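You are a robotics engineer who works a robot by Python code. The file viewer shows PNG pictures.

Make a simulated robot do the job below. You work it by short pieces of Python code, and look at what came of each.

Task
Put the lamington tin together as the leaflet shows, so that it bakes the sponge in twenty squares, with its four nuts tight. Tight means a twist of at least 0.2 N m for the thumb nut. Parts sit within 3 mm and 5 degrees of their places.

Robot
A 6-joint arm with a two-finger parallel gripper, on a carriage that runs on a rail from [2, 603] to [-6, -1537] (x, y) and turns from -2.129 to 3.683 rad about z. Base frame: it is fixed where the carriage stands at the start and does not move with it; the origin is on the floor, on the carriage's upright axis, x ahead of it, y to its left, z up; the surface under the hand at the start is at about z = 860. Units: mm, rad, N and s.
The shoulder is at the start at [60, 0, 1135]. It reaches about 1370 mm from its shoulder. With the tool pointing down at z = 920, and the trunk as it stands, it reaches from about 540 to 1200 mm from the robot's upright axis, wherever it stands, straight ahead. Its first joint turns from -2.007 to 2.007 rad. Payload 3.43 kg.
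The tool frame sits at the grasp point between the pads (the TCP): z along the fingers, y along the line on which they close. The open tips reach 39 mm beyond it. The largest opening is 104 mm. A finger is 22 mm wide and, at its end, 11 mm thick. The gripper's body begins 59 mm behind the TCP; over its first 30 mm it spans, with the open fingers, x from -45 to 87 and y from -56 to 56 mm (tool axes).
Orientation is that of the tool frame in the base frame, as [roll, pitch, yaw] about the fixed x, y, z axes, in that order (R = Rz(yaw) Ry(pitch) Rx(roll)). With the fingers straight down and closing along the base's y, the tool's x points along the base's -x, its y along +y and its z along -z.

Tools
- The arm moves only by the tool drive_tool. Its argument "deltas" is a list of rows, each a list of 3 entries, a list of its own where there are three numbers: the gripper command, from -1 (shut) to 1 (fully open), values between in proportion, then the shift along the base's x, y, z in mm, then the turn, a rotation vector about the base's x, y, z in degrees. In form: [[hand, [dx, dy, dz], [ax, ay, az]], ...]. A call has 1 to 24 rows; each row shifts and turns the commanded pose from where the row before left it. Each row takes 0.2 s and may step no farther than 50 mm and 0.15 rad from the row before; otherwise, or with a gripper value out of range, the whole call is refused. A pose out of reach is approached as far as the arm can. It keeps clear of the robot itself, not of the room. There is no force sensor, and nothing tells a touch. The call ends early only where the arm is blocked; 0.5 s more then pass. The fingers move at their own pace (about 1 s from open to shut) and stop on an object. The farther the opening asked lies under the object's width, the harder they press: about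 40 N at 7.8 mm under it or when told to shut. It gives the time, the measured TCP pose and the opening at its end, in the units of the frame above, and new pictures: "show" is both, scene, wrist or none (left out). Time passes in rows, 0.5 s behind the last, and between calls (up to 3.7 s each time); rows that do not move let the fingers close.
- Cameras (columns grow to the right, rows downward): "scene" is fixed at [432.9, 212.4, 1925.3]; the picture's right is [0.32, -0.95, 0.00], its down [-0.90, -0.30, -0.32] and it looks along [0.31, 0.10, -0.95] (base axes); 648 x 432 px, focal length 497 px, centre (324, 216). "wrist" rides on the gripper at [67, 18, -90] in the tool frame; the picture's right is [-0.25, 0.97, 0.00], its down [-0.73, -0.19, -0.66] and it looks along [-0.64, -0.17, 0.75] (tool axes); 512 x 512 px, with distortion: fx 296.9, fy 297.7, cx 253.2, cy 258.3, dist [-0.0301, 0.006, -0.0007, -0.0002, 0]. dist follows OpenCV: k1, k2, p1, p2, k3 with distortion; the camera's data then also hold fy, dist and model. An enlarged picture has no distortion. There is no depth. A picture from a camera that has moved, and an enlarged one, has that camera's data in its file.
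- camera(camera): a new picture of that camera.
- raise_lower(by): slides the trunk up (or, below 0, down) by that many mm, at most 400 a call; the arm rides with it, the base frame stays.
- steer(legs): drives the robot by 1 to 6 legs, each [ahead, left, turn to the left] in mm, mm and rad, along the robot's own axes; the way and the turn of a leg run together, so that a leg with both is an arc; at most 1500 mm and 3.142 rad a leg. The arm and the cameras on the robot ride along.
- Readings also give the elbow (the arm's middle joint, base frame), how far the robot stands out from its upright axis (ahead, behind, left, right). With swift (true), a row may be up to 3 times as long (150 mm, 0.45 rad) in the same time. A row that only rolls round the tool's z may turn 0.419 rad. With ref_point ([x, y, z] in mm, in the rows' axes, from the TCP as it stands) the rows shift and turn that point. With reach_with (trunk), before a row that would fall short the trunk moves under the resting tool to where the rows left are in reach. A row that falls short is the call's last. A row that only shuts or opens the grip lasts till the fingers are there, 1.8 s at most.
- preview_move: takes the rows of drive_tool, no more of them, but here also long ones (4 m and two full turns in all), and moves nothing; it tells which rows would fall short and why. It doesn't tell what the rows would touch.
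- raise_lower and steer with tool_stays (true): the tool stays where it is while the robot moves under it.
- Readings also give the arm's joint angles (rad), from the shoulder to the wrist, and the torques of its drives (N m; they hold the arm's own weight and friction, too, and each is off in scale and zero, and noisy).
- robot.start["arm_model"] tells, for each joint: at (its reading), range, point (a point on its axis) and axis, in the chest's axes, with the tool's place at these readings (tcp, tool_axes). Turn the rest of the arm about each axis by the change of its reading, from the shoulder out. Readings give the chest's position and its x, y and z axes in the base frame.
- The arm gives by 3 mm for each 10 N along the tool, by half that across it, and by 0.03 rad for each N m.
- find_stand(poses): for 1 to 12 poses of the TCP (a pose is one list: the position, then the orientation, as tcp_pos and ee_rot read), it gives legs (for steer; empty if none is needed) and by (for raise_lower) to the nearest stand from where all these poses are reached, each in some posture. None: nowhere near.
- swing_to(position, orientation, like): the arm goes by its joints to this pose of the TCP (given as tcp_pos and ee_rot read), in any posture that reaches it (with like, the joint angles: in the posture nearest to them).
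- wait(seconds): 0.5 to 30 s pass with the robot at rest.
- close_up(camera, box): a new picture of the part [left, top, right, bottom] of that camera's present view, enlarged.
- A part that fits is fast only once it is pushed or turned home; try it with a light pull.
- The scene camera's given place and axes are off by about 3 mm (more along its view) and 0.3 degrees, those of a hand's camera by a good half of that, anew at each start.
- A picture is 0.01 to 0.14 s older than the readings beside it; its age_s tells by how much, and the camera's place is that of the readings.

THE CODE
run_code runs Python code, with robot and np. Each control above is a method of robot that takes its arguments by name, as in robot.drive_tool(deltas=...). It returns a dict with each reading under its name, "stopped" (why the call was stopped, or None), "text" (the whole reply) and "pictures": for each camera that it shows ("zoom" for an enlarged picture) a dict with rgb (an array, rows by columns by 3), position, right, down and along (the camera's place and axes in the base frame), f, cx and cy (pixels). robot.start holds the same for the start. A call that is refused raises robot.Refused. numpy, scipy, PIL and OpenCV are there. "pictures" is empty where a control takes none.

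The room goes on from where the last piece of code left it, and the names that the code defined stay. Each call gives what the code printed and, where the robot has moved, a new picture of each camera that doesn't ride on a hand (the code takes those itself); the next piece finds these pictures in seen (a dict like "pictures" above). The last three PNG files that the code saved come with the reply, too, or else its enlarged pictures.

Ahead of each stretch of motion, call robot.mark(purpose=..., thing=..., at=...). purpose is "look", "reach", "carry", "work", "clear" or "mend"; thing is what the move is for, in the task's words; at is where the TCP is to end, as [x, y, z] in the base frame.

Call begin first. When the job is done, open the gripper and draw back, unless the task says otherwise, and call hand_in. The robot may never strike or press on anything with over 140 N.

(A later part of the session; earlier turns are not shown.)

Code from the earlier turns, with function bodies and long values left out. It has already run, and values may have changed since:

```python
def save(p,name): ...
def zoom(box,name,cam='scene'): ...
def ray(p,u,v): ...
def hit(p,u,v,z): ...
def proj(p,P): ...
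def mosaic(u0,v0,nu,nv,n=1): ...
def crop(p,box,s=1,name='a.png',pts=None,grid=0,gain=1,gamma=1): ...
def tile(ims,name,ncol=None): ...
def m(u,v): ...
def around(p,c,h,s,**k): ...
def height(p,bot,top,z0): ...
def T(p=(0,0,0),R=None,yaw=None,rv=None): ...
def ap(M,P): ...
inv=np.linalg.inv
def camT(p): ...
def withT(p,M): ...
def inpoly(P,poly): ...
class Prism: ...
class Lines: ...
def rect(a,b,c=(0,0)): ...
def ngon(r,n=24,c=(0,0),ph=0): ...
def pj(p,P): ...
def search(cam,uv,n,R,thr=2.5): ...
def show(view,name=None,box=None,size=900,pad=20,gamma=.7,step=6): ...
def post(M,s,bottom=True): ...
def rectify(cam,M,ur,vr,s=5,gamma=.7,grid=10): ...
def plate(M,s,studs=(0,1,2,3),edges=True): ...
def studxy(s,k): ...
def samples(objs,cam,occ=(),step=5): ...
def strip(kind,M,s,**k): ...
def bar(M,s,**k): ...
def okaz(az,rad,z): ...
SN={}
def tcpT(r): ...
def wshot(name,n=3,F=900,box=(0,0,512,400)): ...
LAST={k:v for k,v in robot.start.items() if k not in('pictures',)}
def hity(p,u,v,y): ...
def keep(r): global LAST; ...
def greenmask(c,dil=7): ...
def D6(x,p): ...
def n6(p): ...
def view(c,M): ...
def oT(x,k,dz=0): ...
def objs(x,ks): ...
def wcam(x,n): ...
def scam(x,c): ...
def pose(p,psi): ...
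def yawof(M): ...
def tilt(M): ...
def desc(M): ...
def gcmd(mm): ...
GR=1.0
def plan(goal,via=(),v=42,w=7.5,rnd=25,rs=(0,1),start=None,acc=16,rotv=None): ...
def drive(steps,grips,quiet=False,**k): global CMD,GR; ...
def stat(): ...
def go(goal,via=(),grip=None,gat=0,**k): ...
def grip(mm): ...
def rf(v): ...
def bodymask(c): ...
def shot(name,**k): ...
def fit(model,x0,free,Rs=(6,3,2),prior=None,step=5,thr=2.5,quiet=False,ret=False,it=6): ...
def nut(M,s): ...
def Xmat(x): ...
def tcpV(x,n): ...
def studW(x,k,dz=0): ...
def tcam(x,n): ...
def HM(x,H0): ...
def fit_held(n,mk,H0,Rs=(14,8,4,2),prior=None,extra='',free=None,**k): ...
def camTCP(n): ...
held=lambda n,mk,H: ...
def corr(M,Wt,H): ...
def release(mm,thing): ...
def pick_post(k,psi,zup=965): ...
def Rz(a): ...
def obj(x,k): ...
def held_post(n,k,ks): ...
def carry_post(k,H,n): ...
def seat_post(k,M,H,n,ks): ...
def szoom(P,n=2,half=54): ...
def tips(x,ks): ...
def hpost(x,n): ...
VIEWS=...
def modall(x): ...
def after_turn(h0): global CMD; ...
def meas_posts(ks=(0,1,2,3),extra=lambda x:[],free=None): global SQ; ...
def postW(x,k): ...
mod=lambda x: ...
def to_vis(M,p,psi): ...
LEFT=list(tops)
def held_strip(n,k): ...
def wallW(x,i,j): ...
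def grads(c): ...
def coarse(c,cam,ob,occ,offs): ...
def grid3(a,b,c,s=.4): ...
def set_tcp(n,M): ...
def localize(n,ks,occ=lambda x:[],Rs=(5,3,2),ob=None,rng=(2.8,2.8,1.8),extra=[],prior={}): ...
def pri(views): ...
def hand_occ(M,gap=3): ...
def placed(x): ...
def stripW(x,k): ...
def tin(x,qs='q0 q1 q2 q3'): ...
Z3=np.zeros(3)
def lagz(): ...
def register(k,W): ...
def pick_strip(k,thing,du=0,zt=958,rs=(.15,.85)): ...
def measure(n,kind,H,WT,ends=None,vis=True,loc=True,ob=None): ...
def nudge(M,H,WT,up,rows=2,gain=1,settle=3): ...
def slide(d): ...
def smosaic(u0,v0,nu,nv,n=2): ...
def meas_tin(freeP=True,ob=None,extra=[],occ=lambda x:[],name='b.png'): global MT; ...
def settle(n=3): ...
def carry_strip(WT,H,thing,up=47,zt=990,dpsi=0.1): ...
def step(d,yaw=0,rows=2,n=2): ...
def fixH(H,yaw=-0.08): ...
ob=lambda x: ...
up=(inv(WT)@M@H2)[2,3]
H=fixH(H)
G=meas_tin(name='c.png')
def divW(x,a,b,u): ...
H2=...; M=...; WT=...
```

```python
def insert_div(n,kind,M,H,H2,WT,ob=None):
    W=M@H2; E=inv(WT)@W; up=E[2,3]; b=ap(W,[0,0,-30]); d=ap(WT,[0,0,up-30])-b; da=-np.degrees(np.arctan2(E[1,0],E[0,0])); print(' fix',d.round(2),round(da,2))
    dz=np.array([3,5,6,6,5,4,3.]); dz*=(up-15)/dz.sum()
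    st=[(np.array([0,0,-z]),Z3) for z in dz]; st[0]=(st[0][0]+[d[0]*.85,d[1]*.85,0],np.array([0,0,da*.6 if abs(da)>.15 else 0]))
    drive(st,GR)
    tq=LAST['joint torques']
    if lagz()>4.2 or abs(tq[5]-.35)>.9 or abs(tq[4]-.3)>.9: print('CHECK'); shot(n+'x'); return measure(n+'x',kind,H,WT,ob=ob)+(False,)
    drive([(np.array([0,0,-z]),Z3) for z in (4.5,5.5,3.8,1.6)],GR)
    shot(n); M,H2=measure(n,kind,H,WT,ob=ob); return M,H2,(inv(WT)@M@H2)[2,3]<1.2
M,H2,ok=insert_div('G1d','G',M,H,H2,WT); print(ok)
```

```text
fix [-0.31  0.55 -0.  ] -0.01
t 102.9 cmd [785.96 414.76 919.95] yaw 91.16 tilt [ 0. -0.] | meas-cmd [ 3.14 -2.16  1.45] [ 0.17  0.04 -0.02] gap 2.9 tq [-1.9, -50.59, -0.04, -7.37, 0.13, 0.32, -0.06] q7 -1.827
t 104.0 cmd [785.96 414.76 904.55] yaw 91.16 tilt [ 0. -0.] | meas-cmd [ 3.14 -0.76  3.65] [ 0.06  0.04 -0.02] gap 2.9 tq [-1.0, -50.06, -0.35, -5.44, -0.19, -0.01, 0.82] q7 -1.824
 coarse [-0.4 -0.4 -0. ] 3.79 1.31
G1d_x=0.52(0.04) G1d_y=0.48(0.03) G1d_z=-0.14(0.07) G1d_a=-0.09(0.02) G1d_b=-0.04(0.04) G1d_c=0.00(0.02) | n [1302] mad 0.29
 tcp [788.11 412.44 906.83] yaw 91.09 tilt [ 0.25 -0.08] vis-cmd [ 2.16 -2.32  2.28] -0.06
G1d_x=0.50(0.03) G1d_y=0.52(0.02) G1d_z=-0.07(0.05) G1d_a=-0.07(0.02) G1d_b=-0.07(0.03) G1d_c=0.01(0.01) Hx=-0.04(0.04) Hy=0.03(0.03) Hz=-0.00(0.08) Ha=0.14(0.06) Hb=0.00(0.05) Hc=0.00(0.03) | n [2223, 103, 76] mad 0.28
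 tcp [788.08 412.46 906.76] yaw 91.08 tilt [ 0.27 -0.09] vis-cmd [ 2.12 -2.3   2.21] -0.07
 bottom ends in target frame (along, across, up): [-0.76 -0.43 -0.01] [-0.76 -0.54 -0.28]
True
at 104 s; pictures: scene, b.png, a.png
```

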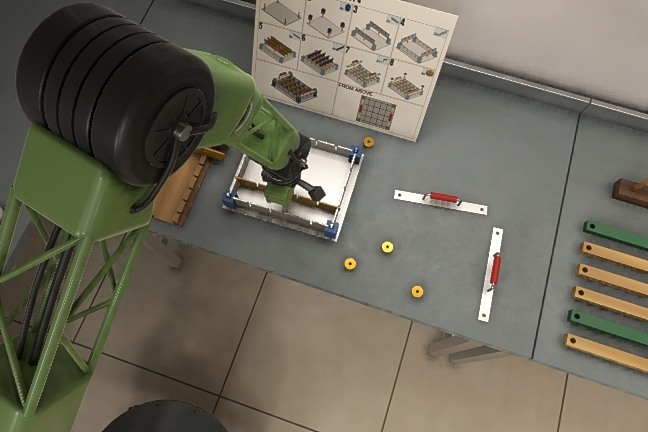

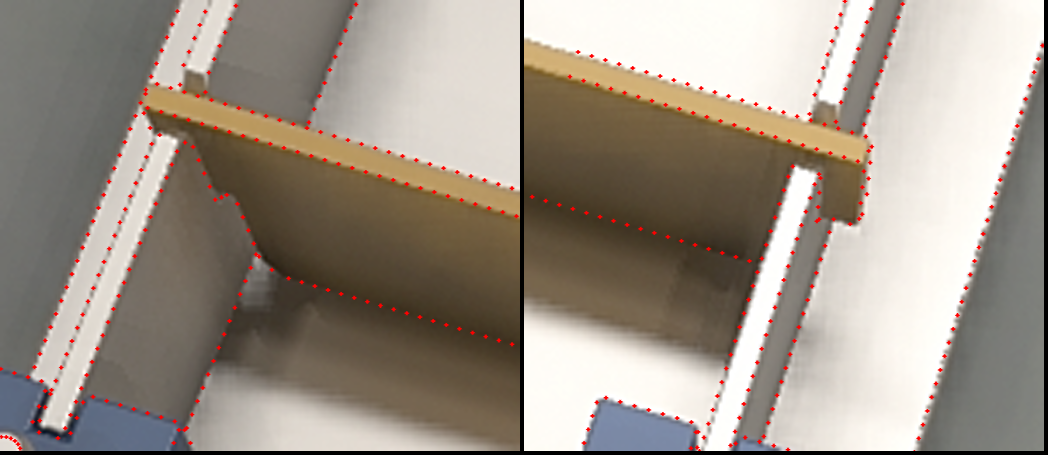

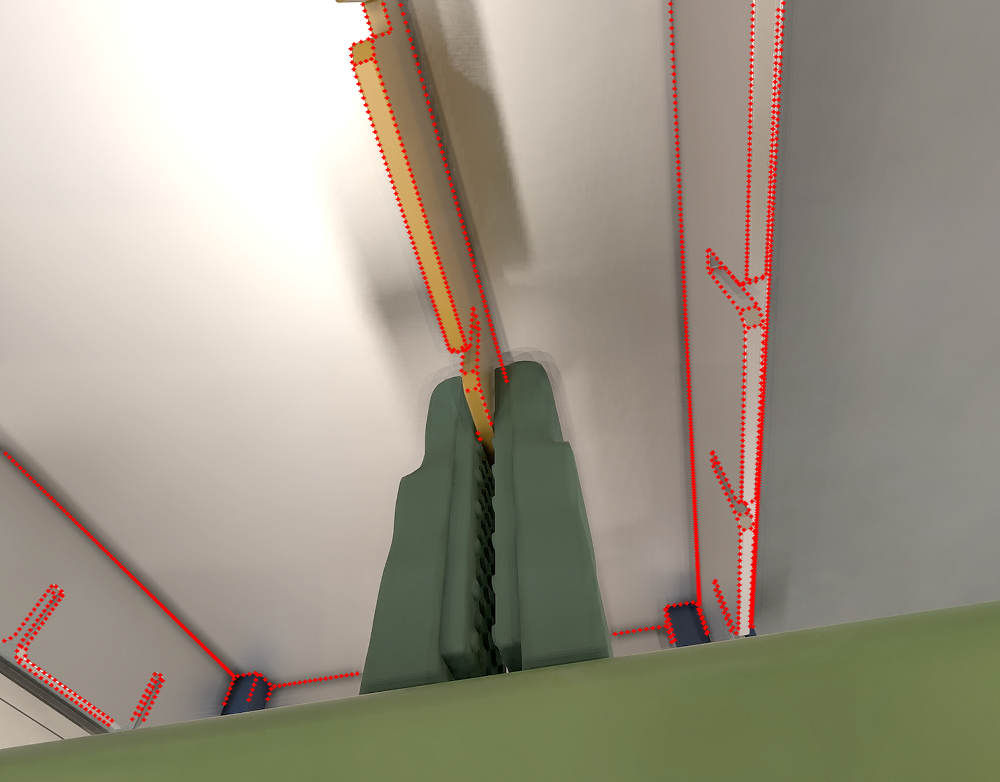

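```python
def cycle(prev,k,thing,a,b,u,du=0,ob=None):
    global H,H2,M,WT
    register(prev,M@H2); release(17,thing); pick_strip(k,thing,du=du)
    H,v2=held_strip(k+'g',k); H=fixH(H)
    if not(LAST['finger_gap']>2 and abs(H[0,3]-du)<3): print('bad grip'); return False
    WT=divW(G,a,b,u); carry_strip(WT,H,thing,up=47)
    shot(k+'p'); M,H2=measure(k+'p',k[0],H,WT,ob=ob)
    E=inv(WT)@M@H2
    if abs(E[0,3])>2 or abs(E[1,3])>2 or abs(np.degrees(E[1,0]))>.6: print('off'); return False
    M,H2,ok=insert_div(k+'d',k[0],M,H,H2,WT,ob=ob); return ok
ROFF=np.array([-1.4,1.4,-1.2]); OFF=np.array([-1.7,1.8,-1.8])
print(cycle('G1','G2','long divider','S1','S2',0))
```

```text
G1 [-46.746  -0.827  42.055]
t 107.4 cmd [828.89 702.79 904.5 ] yaw 89.92 tilt [ 0. -0.] | meas-cmd [ 3.11 -1.79  1.9 ] [ 0.23  0.15 -0.44] gap 16.8 tq [-1.51, -52.0, 0.12, -6.67, 0.36, 0.37, 0.0] q7 -1.417
t 108.2 cmd [828.89 702.79 904.5 ] yaw 89.92 tilt [ 0. -0.] | meas-cmd [ 2.91 -1.09  0.8 ] [ 0.    0.21 -0.27] gap 3.1 tq [0.0, -53.51, -1.18, -9.19, 0.56, -0.24, -0.15] q7 -1.419
 coarse [-1.2  0.  -0. ] 5.17 1.4
G2g_x=-0.03(0.03) G2g_y=1.13(0.03) G2g_z=0.22(0.06) G2g_a=-0.00(0.02) G2g_b=-0.08(0.03) G2g_c=0.03(0.02) | n [1738] mad 0.23
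 tcp [831.14 700.51 905.33] yaw 89.60 tilt [0.27 0.23] vis-cmd [ 2.25 -2.28  0.83] -0.32
 from map [-0.88  0.86 -1.8 ] [ 0.23  0.27 -0.22]
Hx=-0.00(0.04) Hy=-0.96(0.04) Hz=-0.04(0.14) Ha=-0.52(0.05) Hb=0.01(0.10) Hc=0.02(0.04) | n [405] mad 0.15
 held [-0.89 -0.11 -1.84] rot [-0.29  0.28 -0.2 ]
[834.54 413.84 906.47] yaw 91.06 tilt [ 0.28 -0.29]
t 111.2 cmd [832.83 415.63 951.68] yaw 91.16 tilt [ 0. -0.] | meas-cmd [ 2.17 -0.93  1.72] [ 0.12 -0.32 -0.02] gap 2.6 tq [-1.91, -50.71, 0.2, -9.86, 0.39, 0.34, -0.15] q7 -1.808
 coarse [-1.6 -1.2 -0.6] 4.57 1.58
G2p_x=1.46(0.03) G2p_y=1.63(0.03) G2p_z=0.52(0.02) G2p_a=0.04(0.02) G2p_b=-0.17(0.02) G2p_c=-0.01(0.01) | n [2507] mad 0.31
 tcp [835.09 412.96 953.4 ] yaw 91.14 tilt [ 0.23 -0.23] vis-cmd [ 2.26 -2.67  1.73] -0.01
G2p_x=1.47(0.03) G2p_y=1.64(0.02) G2p_z=0.52(0.02) G2p_a=0.05(0.01) G2p_b=-0.17(0.01) G2p_c=-0.01(0.01) Hx=-0.01(0.02) Hy=0.01(0.03) Hz=-0.01(0.08) Ha=0.14(0.04) Hb=0.00(0.05) Hc=0.03(0.03) | n [3993, 130, 156] mad 0.27
 tcp [835.07 412.95 953.41] yaw 91.14 tilt [ 0.24 -0.25] vis-cmd [ 2.24 -2.68  1.73] -0.02
 bottom ends in target frame (along, across, up): [-0.93 -0.45 46.84] [-0.93 -0.7  47.05]
 fix [-0.57  0.91 -0.  ] -0.06
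t 113.0 cmd [832.34 416.4  919.74] yaw 91.16 tilt [ 0. -0.] | meas-cmd [ 3.26 -1.5   0.66] [ 0.12 -0.32 -0.02] gap 2.6 tq [-2.32, -49.71, 0.32, -9.4, 0.35, 0.24, -0.07] q7 -1.806
t 114.1 cmd [832.34 416.4  904.34] yaw 91.16 tilt [ 0. -0.] | meas-cmd [ 2.16 -2.2   2.46] [ 0.12 -0.32 -0.02] gap 2.6 tq [-3.57, -52.55, 1.2, -11.13, -0.03, 0.11, 0.43] q7 -1.81
 coarse [-0.8 -0.4  0.6] 3.44 1.35
G2d_x=0.44(0.03) G2d_y=0.66(0.02) G2d_z=-0.77(0.02) G2d_a=0.08(0.02) G2d_b=-0.08(0.03) G2d_c=0.00(0.01) | n [1814] mad 0.45
 tcp [834.2  413.98 906.4 ] yaw 91.12 tilt [ 0.33 -0.24] vis-cmd [ 1.86 -2.42  2.06] -0.04
G2d_x=0.45(0.02) G2d_y=0.66(0.01) G2d_z=-0.77(0.02) G2d_a=0.08(0.01) G2d_b=-0.09(0.02) G2d_c=0.01(0.01) Hx=-0.11(0.03) Hy=0.00(0.03) Hz=0.01(0.08) Ha=0.18(0.05) Hb=-0.01(0.05) Hc=0.02(0.03) | n [2932, 112, 124] mad 0.41
 tcp [834.21 413.96 906.41] yaw 91.11 tilt [ 0.34 -0.25] vis-cmd [ 1.87 -2.44  2.07] -0.04
 bottom ends in target frame (along, across, up): [0.28 0.29 0.05] [ 0.28  0.16 -0.2 ]
True
at 114 s; pictures: scene, b.png, a.png
```

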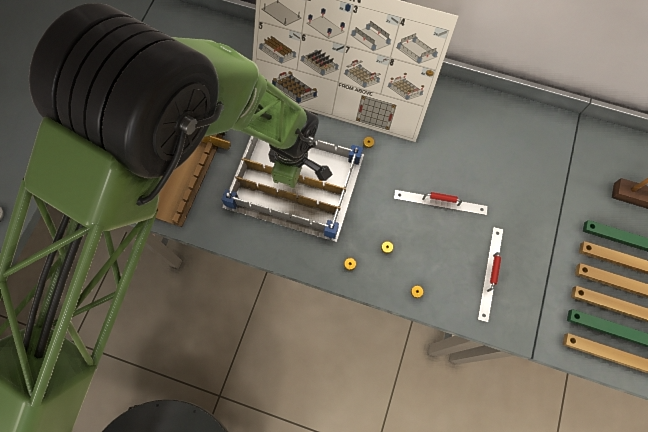

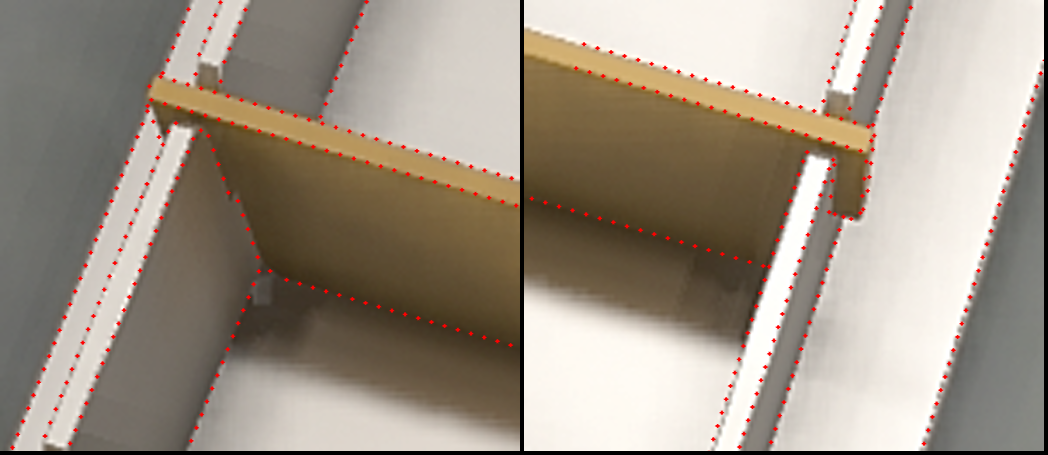

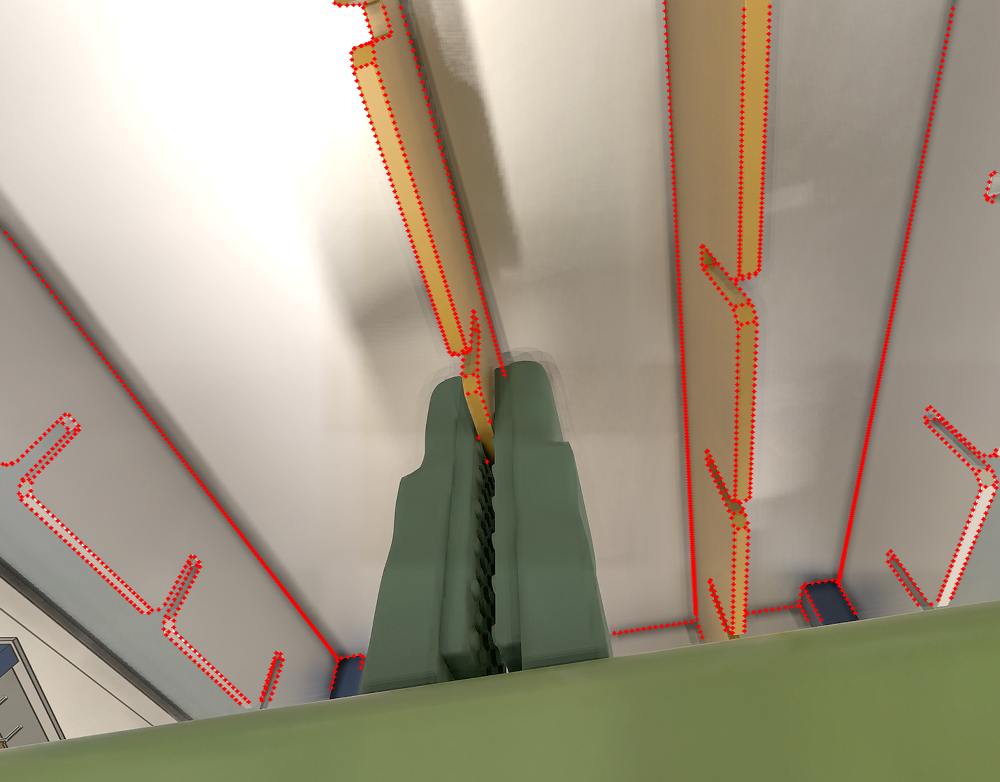

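```python
def vc(n): return tcpV(G,n)[:3,3]-SN[n]['cmd'][:3,3]
def upd():
    global ROFF,OFF
    ns=list(SN)[-3:]; o=-np.average([vc(n) for n in ns],0,[1,1.5,2]); o[2]=-1.5; OFF=o.copy(); ROFF=o.copy(); return o
def cycle(prev,k,thing,a,b,u,du=0,ob=None,pthing=None):
    global H,H2,M,WT
    register(prev,M@H2); release(17,pthing or thing); upd(); pick_strip(k,thing,du=du)
    H,v2=held_strip(k+'g',k); H=fixH(H)
    if not(LAST['finger_gap']>2 and abs(H[0,3]-du)<3): print('bad grip'); return False
    upd(); WT=divW(G,a,b,u); carry_strip(WT,H,thing,up=47)
    shot(k+'p'); M,H2=measure(k+'p',k[0],H,WT,ob=ob)
    E=inv(WT)@M@H2
    if abs(E[0,3])>2 or abs(E[1,3])>2 or abs(np.degrees(E[1,0]))>.6: print('off'); return False
    M,H2,ok=insert_div(k+'d',k[0],M,H,H2,WT,ob=ob); return ok
print(cycle('G2','G3','long divider','S1','S2',G['pit']))
```

```text
G2 [-0.573  0.119 42.055]
t 117.8 cmd [859.21 703.77 904.2 ] yaw 89.91 tilt [ 0. -0.] | meas-cmd [ 3.19 -1.87 -0.9 ] [-0.   -0.03 -0.32] gap 16.6 tq [-1.92, -53.69, 0.92, -8.31, 0.38, 0.29, -0.17] q7 -1.412
t 118.6 cmd [859.21 703.77 904.2 ] yaw 89.91 tilt [ 0. -0.] | meas-cmd [ 2.59 -2.07  1.1 ] [-0.   -0.03 -0.21] gap 2.7 tq [-1.08, -52.42, 1.36, -8.49, 0.39, 0.31, 0.03] q7 -1.414
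 coarse [-2.  -1.2  0.6] 4.96 1.36
G3g_x=0.99(0.06) G3g_y=1.79(0.04) G3g_z=-0.68(0.08) G3g_a=-0.03(0.03) G3g_b=-0.00(0.04) G3g_c=0.06(0.03) | n [1432] mad 0.33
 tcp [861.69 701.48 904.9 ] yaw 89.51 tilt [ 0.13 -0.22] vis-cmd [ 2.48 -2.29  0.7 ] -0.4
 from map [ 0.19  0.4  -2.24] [-0.22  0.13 -0.3 ]
Hx=0.07(0.04) Hy=-0.46(0.04) Hz=0.02(0.14) Ha=0.11(0.05) Hb=-0.00(0.10) Hc=0.14(0.05) | n [392] mad 0.15
 held [ 0.26 -0.07 -2.22] rot [-0.12  0.13 -0.16]
[881.55 415.84 906.1 ] yaw 91.05 tilt [ 0.13 -0.11]
t 121.6 cmd [879.32 418.26 951.6 ] yaw 91.15 tilt [ 0. -0.] | meas-cmd [ 3.48 -2.86  0.9 ] [ 0.18 -0.2  -0.19] gap 2.7 tq [-0.74, -54.23, 1.77, -10.28, 0.59, 0.14, -0.16] q7 -1.791
 coarse [-1.2 -1.2 -0. ] 4.51 1.65
G3p_x=1.13(0.04) G3p_y=1.50(0.03) G3p_z=-0.08(0.03) G3p_a=0.11(0.02) G3p_b=-0.03(0.02) G3p_c=0.08(0.01) | n [2680] mad 0.53
 tcp [881.47 415.78 953.14] yaw 91.00 tilt [ 0.28 -0.36] vis-cmd [ 2.15 -2.49  1.54] -0.16
G3p_x=1.15(0.03) G3p_y=1.46(0.03) G3p_z=-0.13(0.03) G3p_a=0.10(0.02) G3p_b=-0.00(0.02) G3p_c=0.09(0.01) Hx=-0.02(0.03) Hy=0.01(0.03) Hz=-0.08(0.08) Ha=0.02(0.04) Hb=0.02(0.05) Hc=0.02(0.03) | n [4145, 132, 164] mad 0.47
 tcp [881.51 415.75 953.2 ] yaw 90.99 tilt [ 0.26 -0.35] vis-cmd [ 2.19 -2.51  1.6 ] -0.16
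 bottom ends in target frame (along, across, up): [ 0.  -0.3 47.4] [ 0.    0.05 46.96]
 fix [-0.07  0.02 -0.  ] 0.08
t 123.3 cmd [879.26 418.27 919.42] yaw 91.15 tilt [ 0. -0.] | meas-cmd [ 2.14 -1.47  1.58] [ 0.18 -0.2  -0.19] gap 2.7 tq [-1.86, -53.81, -0.37, -11.44, 0.25, 0.34, -0.03] q7 -1.791
t 124.3 cmd [879.26 418.27 904.02] yaw 91.15 tilt [ 0. -0.] | meas-cmd [ 3.64 -1.07  2.48] [ 0.18 -0.2  -0.19] gap 2.7 tq [-0.97, -53.76, 0.98, -10.33, 0.61, 0.33, -0.85] q7 -1.789
 coarse [-2.  -0.4 -0. ] 4.16 1.14
G3d_x=0.40(0.02) G3d_y=2.05(0.02) G3d_z=0.24(0.02) G3d_a=0.11(0.02) G3d_b=-0.03(0.03) G3d_c=0.04(0.01) | n [1915] mad 0.60
 tcp [881.6  416.23 906.2 ] yaw 90.99 tilt [ 0.19 -0.32] vis-cmd [ 2.34 -2.04  2.19] -0.16
G3d_x=0.40(0.02) G3d_y=2.03(0.01) G3d_z=0.21(0.02) G3d_a=0.11(0.02) G3d_b=-0.03(0.02) G3d_c=0.05(0.01) Hx=-0.02(0.03) Hy=-0.01(0.03) Hz=-0.05(0.08) Ha=0.06(0.06) Hb=0.00(0.05) Hc=0.02(0.03) | n [3078, 111, 120] mad 0.52
 tcp [881.61 416.23 906.23] yaw 90.99 tilt [ 0.19 -0.32] vis-cmd [ 2.35 -2.04  2.21] -0.17
 bottom ends in target frame (along, across, up): [ 0.44 -0.45  0.29] [ 0.44 -0.07  0.07]
True
at 124 s; pictures: scene, b.png, a.png
```

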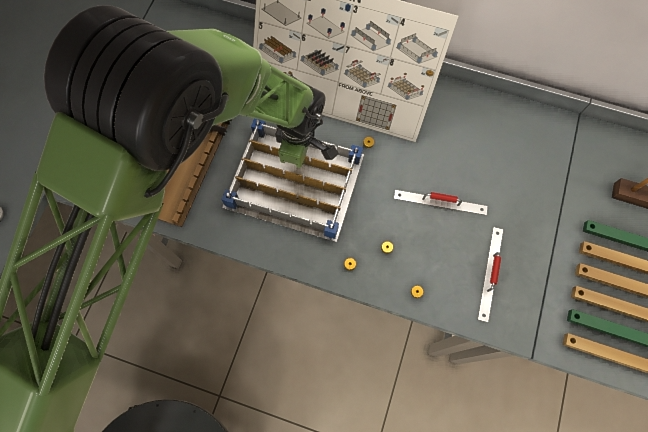

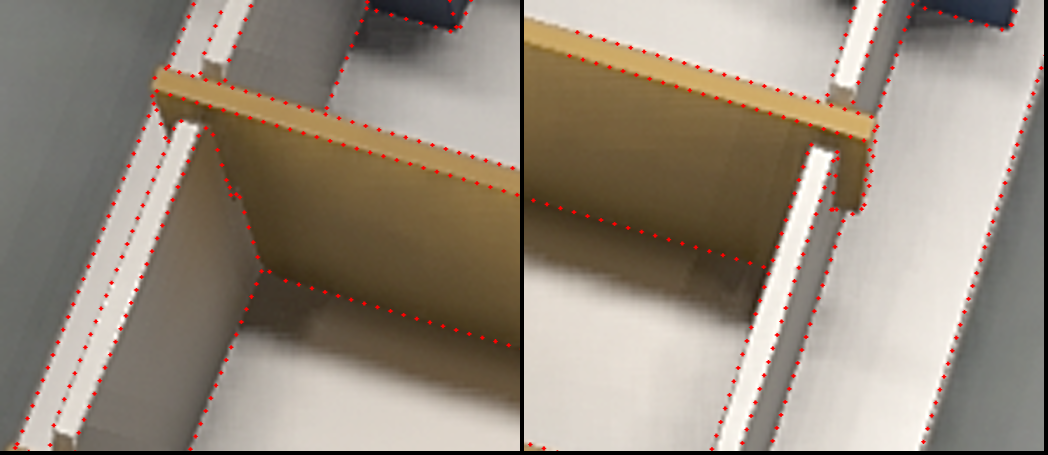

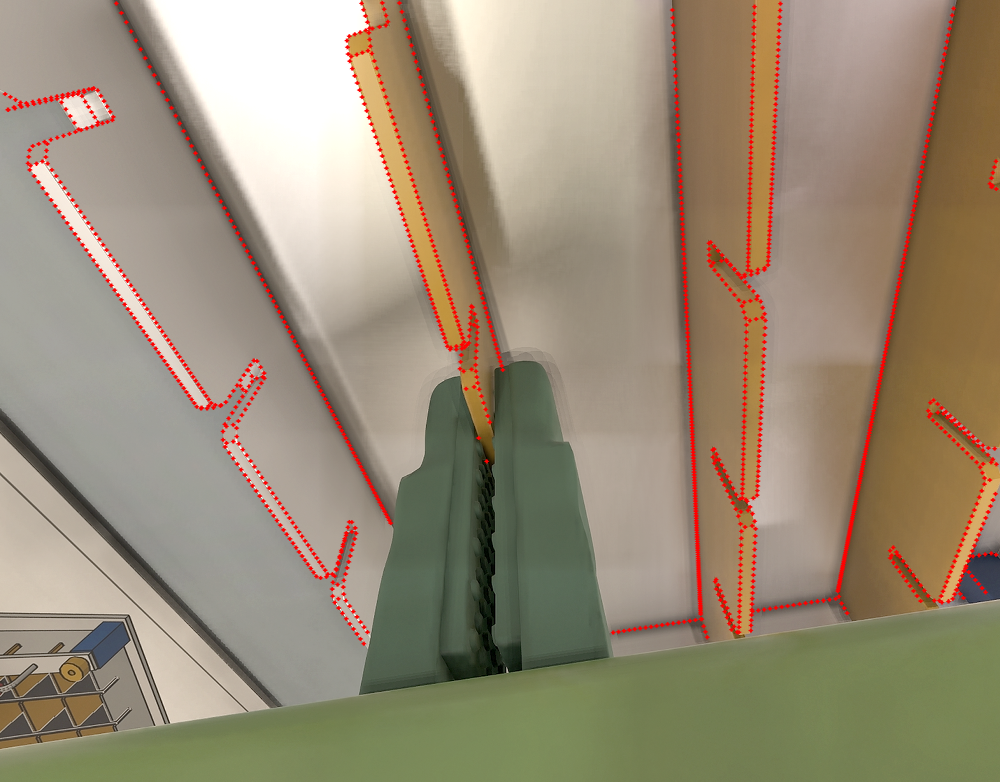

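```python
register('G3',M@H2); release(17,'long divider'); upd(); pick_strip('K1','short divider',du=23.5)
H,v2=held_strip('K1g','K1'); H=fixH(H); show(v2,'d.png',box=[0,0,1570,1227],size=800)
G=meas_tin(name='c.png')
```

```text
G3 [46.832  0.185 42.055]
t 128.3 cmd [890.08 727.06 904.2 ] yaw 89.87 tilt [ 0. -0.] | meas-cmd [ 3.42 -1.36  0.6 ] [0.11 0.03 0.06] gap 16.6 tq [-1.37, -53.75, 0.07, -9.83, 0.12, 0.27, -0.12] q7 -1.401
t 129.1 cmd [890.08 727.06 904.2 ] yaw 89.87 tilt [ 0. -0.] | meas-cmd [ 3.42 -1.46  0.6 ] [ 0.11 -0.09 -0.29] gap 2.8 tq [-0.83, -55.46, -0.15, -10.24, 0.43, 0.43, 0.06] q7 -1.396
 coarse [-2.4 -1.6 -0. ] 4.85 1.16
K1g_x=1.75(0.05) K1g_y=2.38(0.04) K1g_z=-0.23(0.07) K1g_a=-0.03(0.03) K1g_b=0.04(0.04) K1g_c=-0.04(0.03) | n [1258] mad 0.27
 tcp [892.39 724.86 904.79] yaw 89.56 tilt [ 0.25 -0.05] vis-cmd [ 2.31 -2.2   0.59] -0.31
 from map [23.55 -0.1  -2.45] [-0.05  0.25 -0.21]
Hx=0.37(0.09) Hy=-0.13(0.05) Hz=0.04(0.18) Ha=0.23(0.06) Hb=-0.01(0.10) Hc=0.15(0.06) | n [275] mad 0.38
 held [23.92 -0.23 -2.41] rot [ 0.18  0.24 -0.06]
Px=834.86(0.05) Py=414.84(0.04) Pa=1.16(0.03) q0x=0.14(0.12) q0y=-0.03(0.11) q0a=0.17(0.44) q1x=-0.07(0.12) q1y=0.21(0.10) q1a=0.48(0.38) q2x=-0.09(0.12) q2y=-0.04(0.11) q2a=-0.29(0.45) q3x=0.01(0.13) q3y=0.11(0.10) q3a=0.61(0.40) L1u=0.07(0.11) L1v=0.09(0.06) L1t=-0.04(0.04) L2u=-0.00(0.10) L2v=-0.06(0.06) L2t=-0.10(0.04) S1u=0.09(0.28) S1v=0.52(0.07) S1t=-0.06(0.07) S2u=-0.10(0.68) S2v=-0.22(0.06) S2t=-0.02(0.06) G1u=-0.12(0.10) G1v=0.07(0.06) G1t=-0.09(0.04) G2u=0.00(0.10) G2v=-0.13(0.06) G2t=-0.05(0.04) G3u=-0.03(0.10) G3v=-0.15(0.06) G3t=-0.03(0.04) | n [5687] mad 0.16
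   L1 [-94.22  -0.25  42.06] 90.12
   L2 [93.42 -0.23 42.06] 89.9
   S1 [ -0.09 117.32  42.06] -0.19
   S2 [  -0.42 -117.71   42.06] 0.06
   G1 [-46.82  -0.95  42.06] 89.9
   G2 [-0.44  0.12 42.06] 89.95
   G3 [46.98  0.15 42.06] 89.86
at 129 s; pictures: scene, d.png, c.png
```

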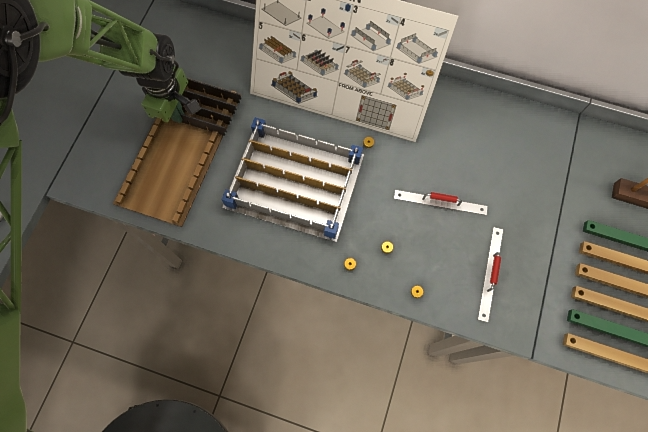

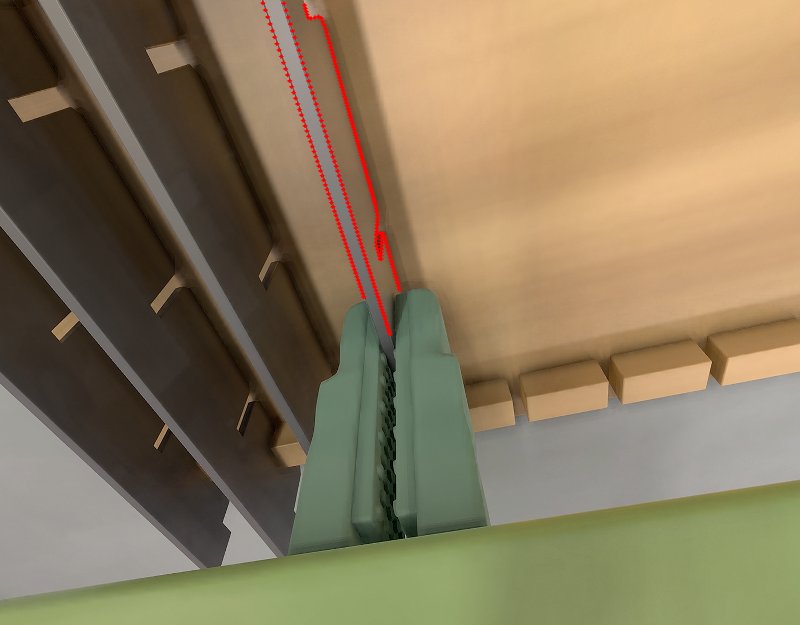

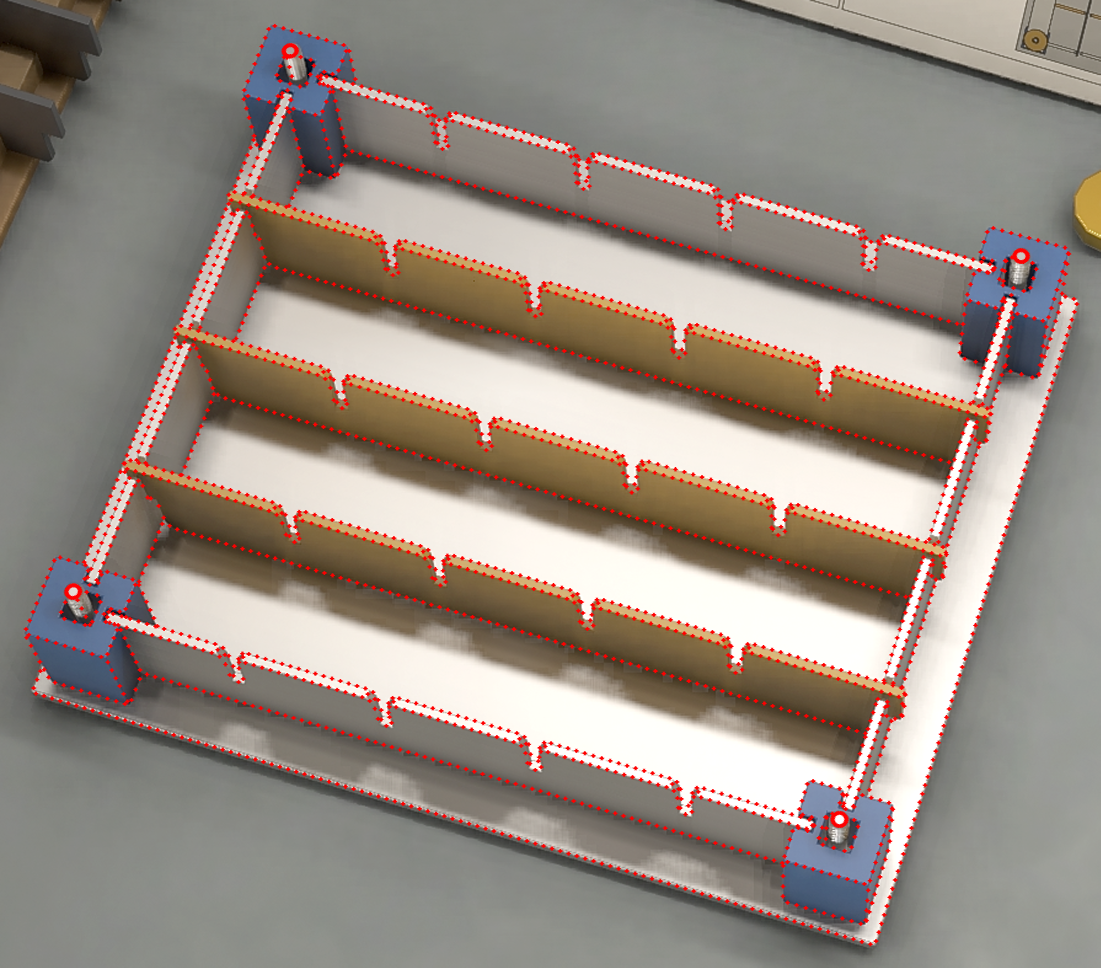

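```python
upd(); ROT=(.24,.86)
WT=divW(G,'L2','L1',1.5*G['pit'])@T([.15,-.1,0]); carry_strip(WT,H,'short divider',up=47)
shot('K1p'); M,H2=measure('K1p','K',H,WT)
```

```text
[857.09 485.69 906.  ] yaw 1.09 tilt [ 0.18 -0.24]
t 134.0 cmd [854.79 487.9  951.4 ] yaw 1.19 tilt [ 0. -0.] | meas-cmd [ 1.71 -1.2   2.6 ] [-0.03 -0.23 -0.01] gap 2.8 tq [-1.34, -51.35, 0.68, -9.46, 0.22, 0.5, -0.08] q7 -0.136
 coarse [0.  0.  0.6] 4.67 1.78
K1p_x=0.03(0.02) K1p_y=0.23(0.03) K1p_z=-0.60(0.03) K1p_a=-0.02(0.02) K1p_b=-0.05(0.02) K1p_c=0.13(0.01) | n [3312] mad 0.26
 tcp [857.28 485.84 953.07] yaw 1.21 tilt [-0.14 -0.24] vis-cmd [ 2.5  -2.05  1.67] 0.02
K1p_x=0.03(0.02) K1p_y=0.22(0.02) K1p_z=-0.60(0.03) K1p_a=-0.02(0.01) K1p_b=-0.05(0.02) K1p_c=0.13(0.01) Hx=-0.04(0.08) Hy=0.12(0.03) Hz=0.07(0.08) Ha=-0.26(0.04) Hb=-0.01(0.05) Hc=0.01(0.04) | n [4872, 93, 246] mad 0.26
 tcp [857.28 485.83 953.07] yaw 1.21 tilt [-0.14 -0.24] vis-cmd [ 2.49 -2.06  1.67] 0.02
 bottom ends in target frame (along, across, up): [ 0.24  0.37 47.01] [ 0.24 -0.01 46.99]
at 134 s; pictures: scene, b.png, a.png
```

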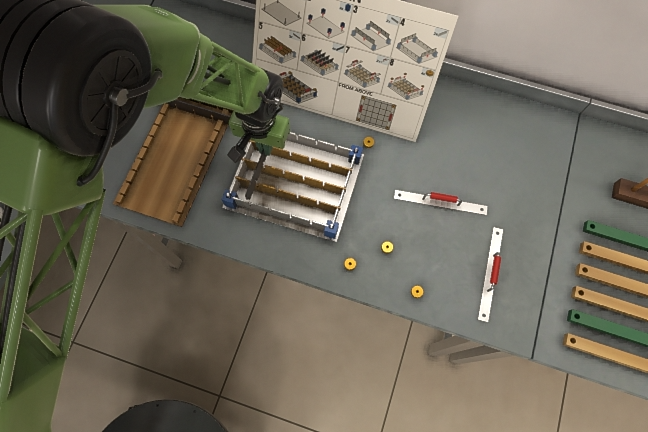

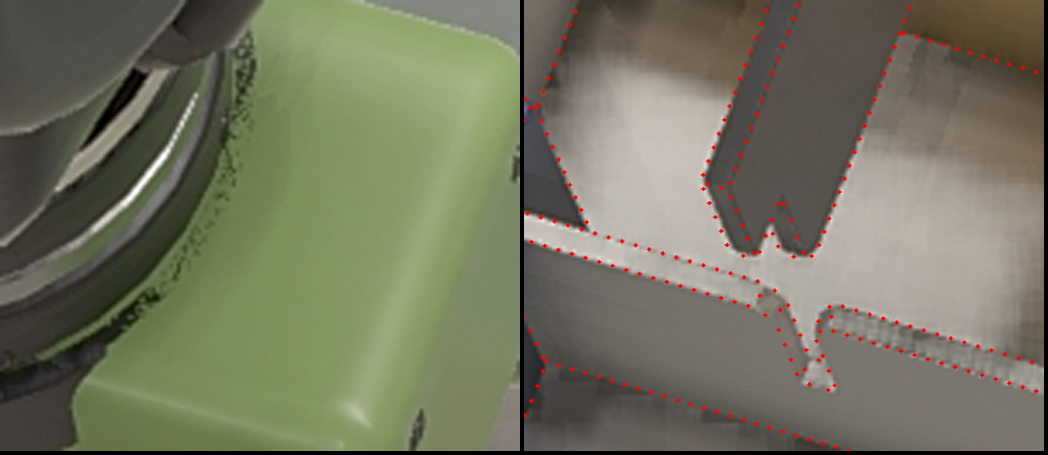

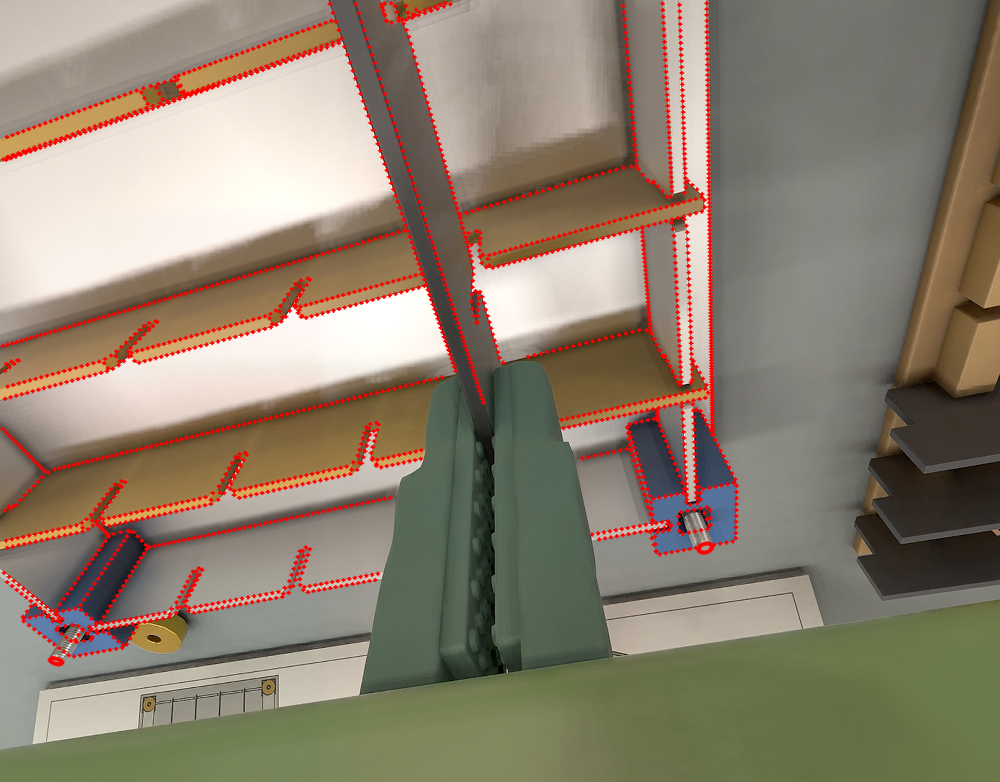

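```python
M,H2,ok=insert_div('K1d','K',M,H,H2,WT); print(ok)
```

```text
fix [-0.23 -0.2  -0.  ] -0.11
t 135.8 cmd [854.59 487.73 919.41] yaw 1.19 tilt [ 0. -0.] | meas-cmd [ 3.81 -1.93  1.59] [-0.03 -0.12 -0.01] gap 2.8 tq [-2.26, -52.57, -0.63, -9.01, 0.44, 0.57, -0.07] q7 -0.138
t 136.9 cmd [854.59 487.73 904.01] yaw 1.19 tilt [ 0. -0.] | meas-cmd [ 2.81 -1.93  1.99] [-0.03 -0.12 -0.01] gap 2.8 tq [-1.27, -51.91, 0.82, -9.02, 0.47, 0.52, -0.06] q7 -0.138
 coarse [ 0.  -0.8 -0.6] 4.48 1.61
K1d_x=0.05(0.01) K1d_y=-0.81(0.01) K1d_z=0.60(0.03) K1d_a=0.11(0.02) K1d_b=-0.12(0.02) K1d_c=0.05(0.01) | n [2657] mad 0.56
 tcp [856.92 485.5  905.78] yaw 1.19 tilt [-0.13 -0.36] vis-cmd [ 2.33 -2.23  1.78] -0.0
K1d_x=0.18(0.01) K1d_y=-0.89(0.01) K1d_z=0.38(0.02) K1d_a=0.07(0.01) K1d_b=-0.10(0.02) K1d_c=0.03(0.01) Hx=-0.00(0.15) Hy=0.16(0.03) Hz=-0.02(0.09) Ha=-0.15(0.05) Hb=0.01(0.05) Hc=0.04(0.05) | n [3865, 69, 188] mad 0.43
 tcp [856.79 485.42 906.  ] yaw 1.21 tilt [-0.09 -0.33] vis-cmd [ 2.2  -2.31  2.  ] 0.02
 bottom ends in target frame (along, across, up): [-0.26 -0.09  0.12] [-0.26 -0.39 -0.15]
True
at 137 s; pictures: scene, b.png, a.png
```

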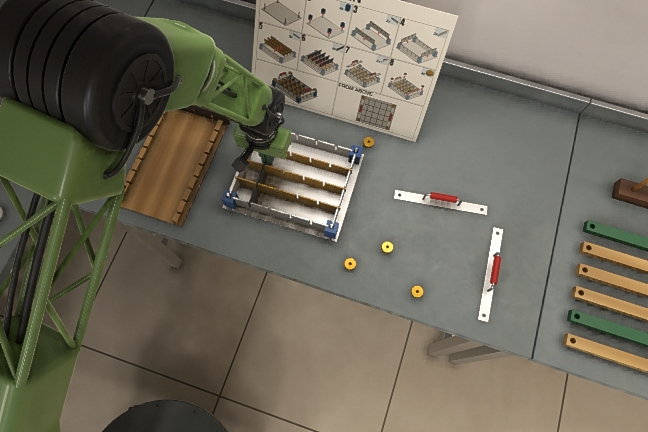

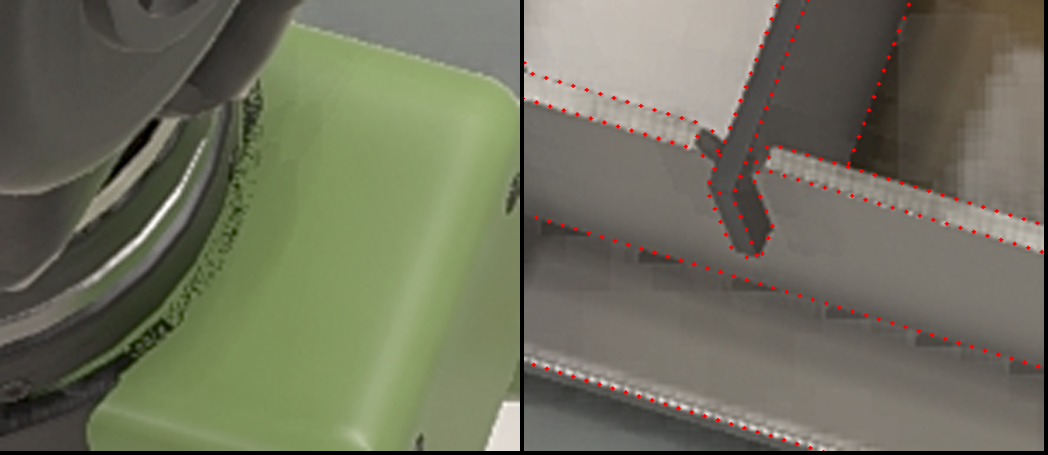

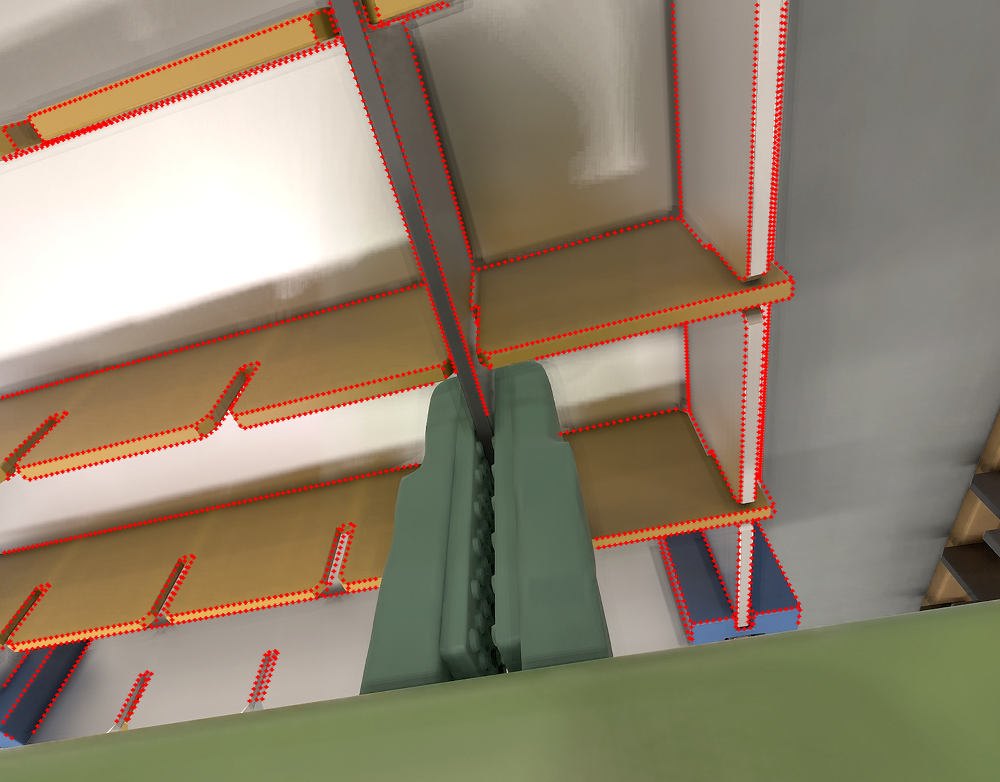

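```python
def divW(x,a,b,u):
    A,B=ap(stripW(x,a),[u,0,0]),ap(stripW(x,b),[u,0,0]); d=A-B
    return T((A+B)/2,yaw=np.degrees(np.arctan2(d[1],d[0])))@T([.15,-.1,0])
print(cycle('K1','K2','short divider','L2','L1',.5*G['pit'],du=23.5))
```

```text
K1 [-0.573 70.029 42.055]
t 142.0 cmd [920.98 726.73 904.2 ] yaw 89.92 tilt [ 0. -0.] | meas-cmd [ 3.02 -1.13  2.1 ] [-0.06 -0.09 -0.16] gap 16.5 tq [-1.73, -56.49, -0.68, -10.35, 0.52, 0.3, -0.4] q7 -1.4
t 142.7 cmd [920.98 726.73 904.2 ] yaw 89.92 tilt [ 0. -0.] | meas-cmd [ 3.02 -1.13  1.9 ] [-0.06 -0.09 -0.16] gap 2.8 tq [0.04, -56.63, 1.29, -9.29, 0.3, 0.59, -0.14] q7 -1.4
 coarse [-2.4 -1.2 -0. ] 4.26 1.05
K2g_x=1.28(0.06) K2g_y=2.15(0.04) K2g_z=0.02(0.08) K2g_a=-0.09(0.05) K2g_b=-0.02(0.05) K2g_c=0.03(0.04) | n [853] mad 0.18
 tcp [923.2  724.68 906.01] yaw 89.82 tilt [ 0.09 -0.09] vis-cmd [ 2.22 -2.05  1.81] -0.1
 from map [23.65 -0.1  -1.16] [-0.09  0.09  0.  ]
Hx=0.30(0.09) Hy=-0.09(0.05) Hz=0.04(0.19) Ha=0.22(0.06) Hb=-0.01(0.10) Hc=0.06(0.07) | n [277] mad 0.31
 held [23.96 -0.19 -1.12] rot [0.13 0.08 0.06]
[858.08 438.64 907.23] yaw 1.09 tilt [ 0.14 -0.08]
t 147.6 cmd [855.81 440.78 952.7 ] yaw 1.19 tilt [ 0. -0.] | meas-cmd [ 4.59 -1.48  2.2 ] [ 0.21 -0.22 -0.01] gap 2.8 tq [-0.08, -53.11, -0.28, -10.62, 0.36, 0.24, -0.03] q7 -0.201
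 coarse [0.  0.4 0.6] 4.54 1.83
K2p_x=0.17(0.02) K2p_y=0.52(0.03) K2p_z=-0.88(0.03) K2p_a=0.04(0.02) K2p_b=-0.01(0.02) K2p_c=0.03(0.01) | n [3985] mad 0.44
 tcp [858.96 438.77 954.63] yaw 1.21 tilt [ 0.03 -0.24] vis-cmd [ 3.16 -2.01  1.94] 0.02
K2p_x=0.18(0.02) K2p_y=0.53(0.03) K2p_z=-0.90(0.02) K2p_a=0.05(0.01) K2p_b=-0.00(0.02) K2p_c=0.03(0.01) Hx=-0.03(0.06) Hy=0.11(0.03) Hz=-0.04(0.08) Ha=-0.20(0.04) Hb=0.01(0.05) Hc=0.03(0.04) | n [5679, 87, 260] mad 0.40
 tcp [858.96 438.78 954.65] yaw 1.20 tilt [ 0.03 -0.24] vis-cmd [ 3.15 -2.    1.96] 0.01
 bottom ends in target frame (along, across, up): [ 1.01  0.39 47.66] [ 1.01  0.09 47.13]
 fix [-0.98 -0.24 -0.  ] -0.09
t 149.3 cmd [854.98 440.58 920.3 ] yaw 1.19 tilt [ 0. -0.] | meas-cmd [ 3.72 -1.48  0.8 ] [ 0.21 -0.11 -0.01] gap 2.8 tq [-0.43, -54.11, 1.28, -9.47, 0.31, 0.45, -0.07] q7 -0.201
t 150.4 cmd [854.98 440.58 904.9 ] yaw 1.19 tilt [ 0. -0.] | meas-cmd [ 3.32 -1.88  1.2 ] [ 0.09  0.   -0.01] gap 2.8 tq [-0.73, -51.51, 0.19, -8.37, 0.32, -0.28, -0.22] q7 -0.201
 coarse [ 0.4  0.4 -0. ] 3.89 1.5
K2d_x=-0.32(0.01) K2d_y=0.41(0.02) K2d_z=0.06(0.02) K2d_a=0.05(0.01) K2d_b=-0.23(0.02) K2d_c=0.05(0.01) | n [3110] mad 0.63
 tcp [858.18 438.38 906.84] yaw 1.14 tilt [-0.06 -0.23] vis-cmd [ 3.2  -2.2   1.94] -0.05
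K2d_x=-0.33(0.01) K2d_y=0.43(0.02) K2d_z=0.08(0.02) K2d_a=0.06(0.01) K2d_b=-0.23(0.02) K2d_c=0.05(0.01) Hx=0.00(0.07) Hy=0.11(0.03) Hz=0.04(0.09) Ha=-0.14(0.05) Hb=-0.00(0.05) Hc=-0.03(0.05) | n [4422, 66, 198] mad 0.57
 tcp [858.18 438.39 906.82] yaw 1.14 tilt [-0.07 -0.23] vis-cmd [ 3.21 -2.18  1.92] -0.05
 bottom ends in target frame (along, across, up): [ 0.2  -0.09 -0.24] [ 0.2  -0.35 -0.77]
True
at 150 s; pictures: scene, b.png, a.png
```

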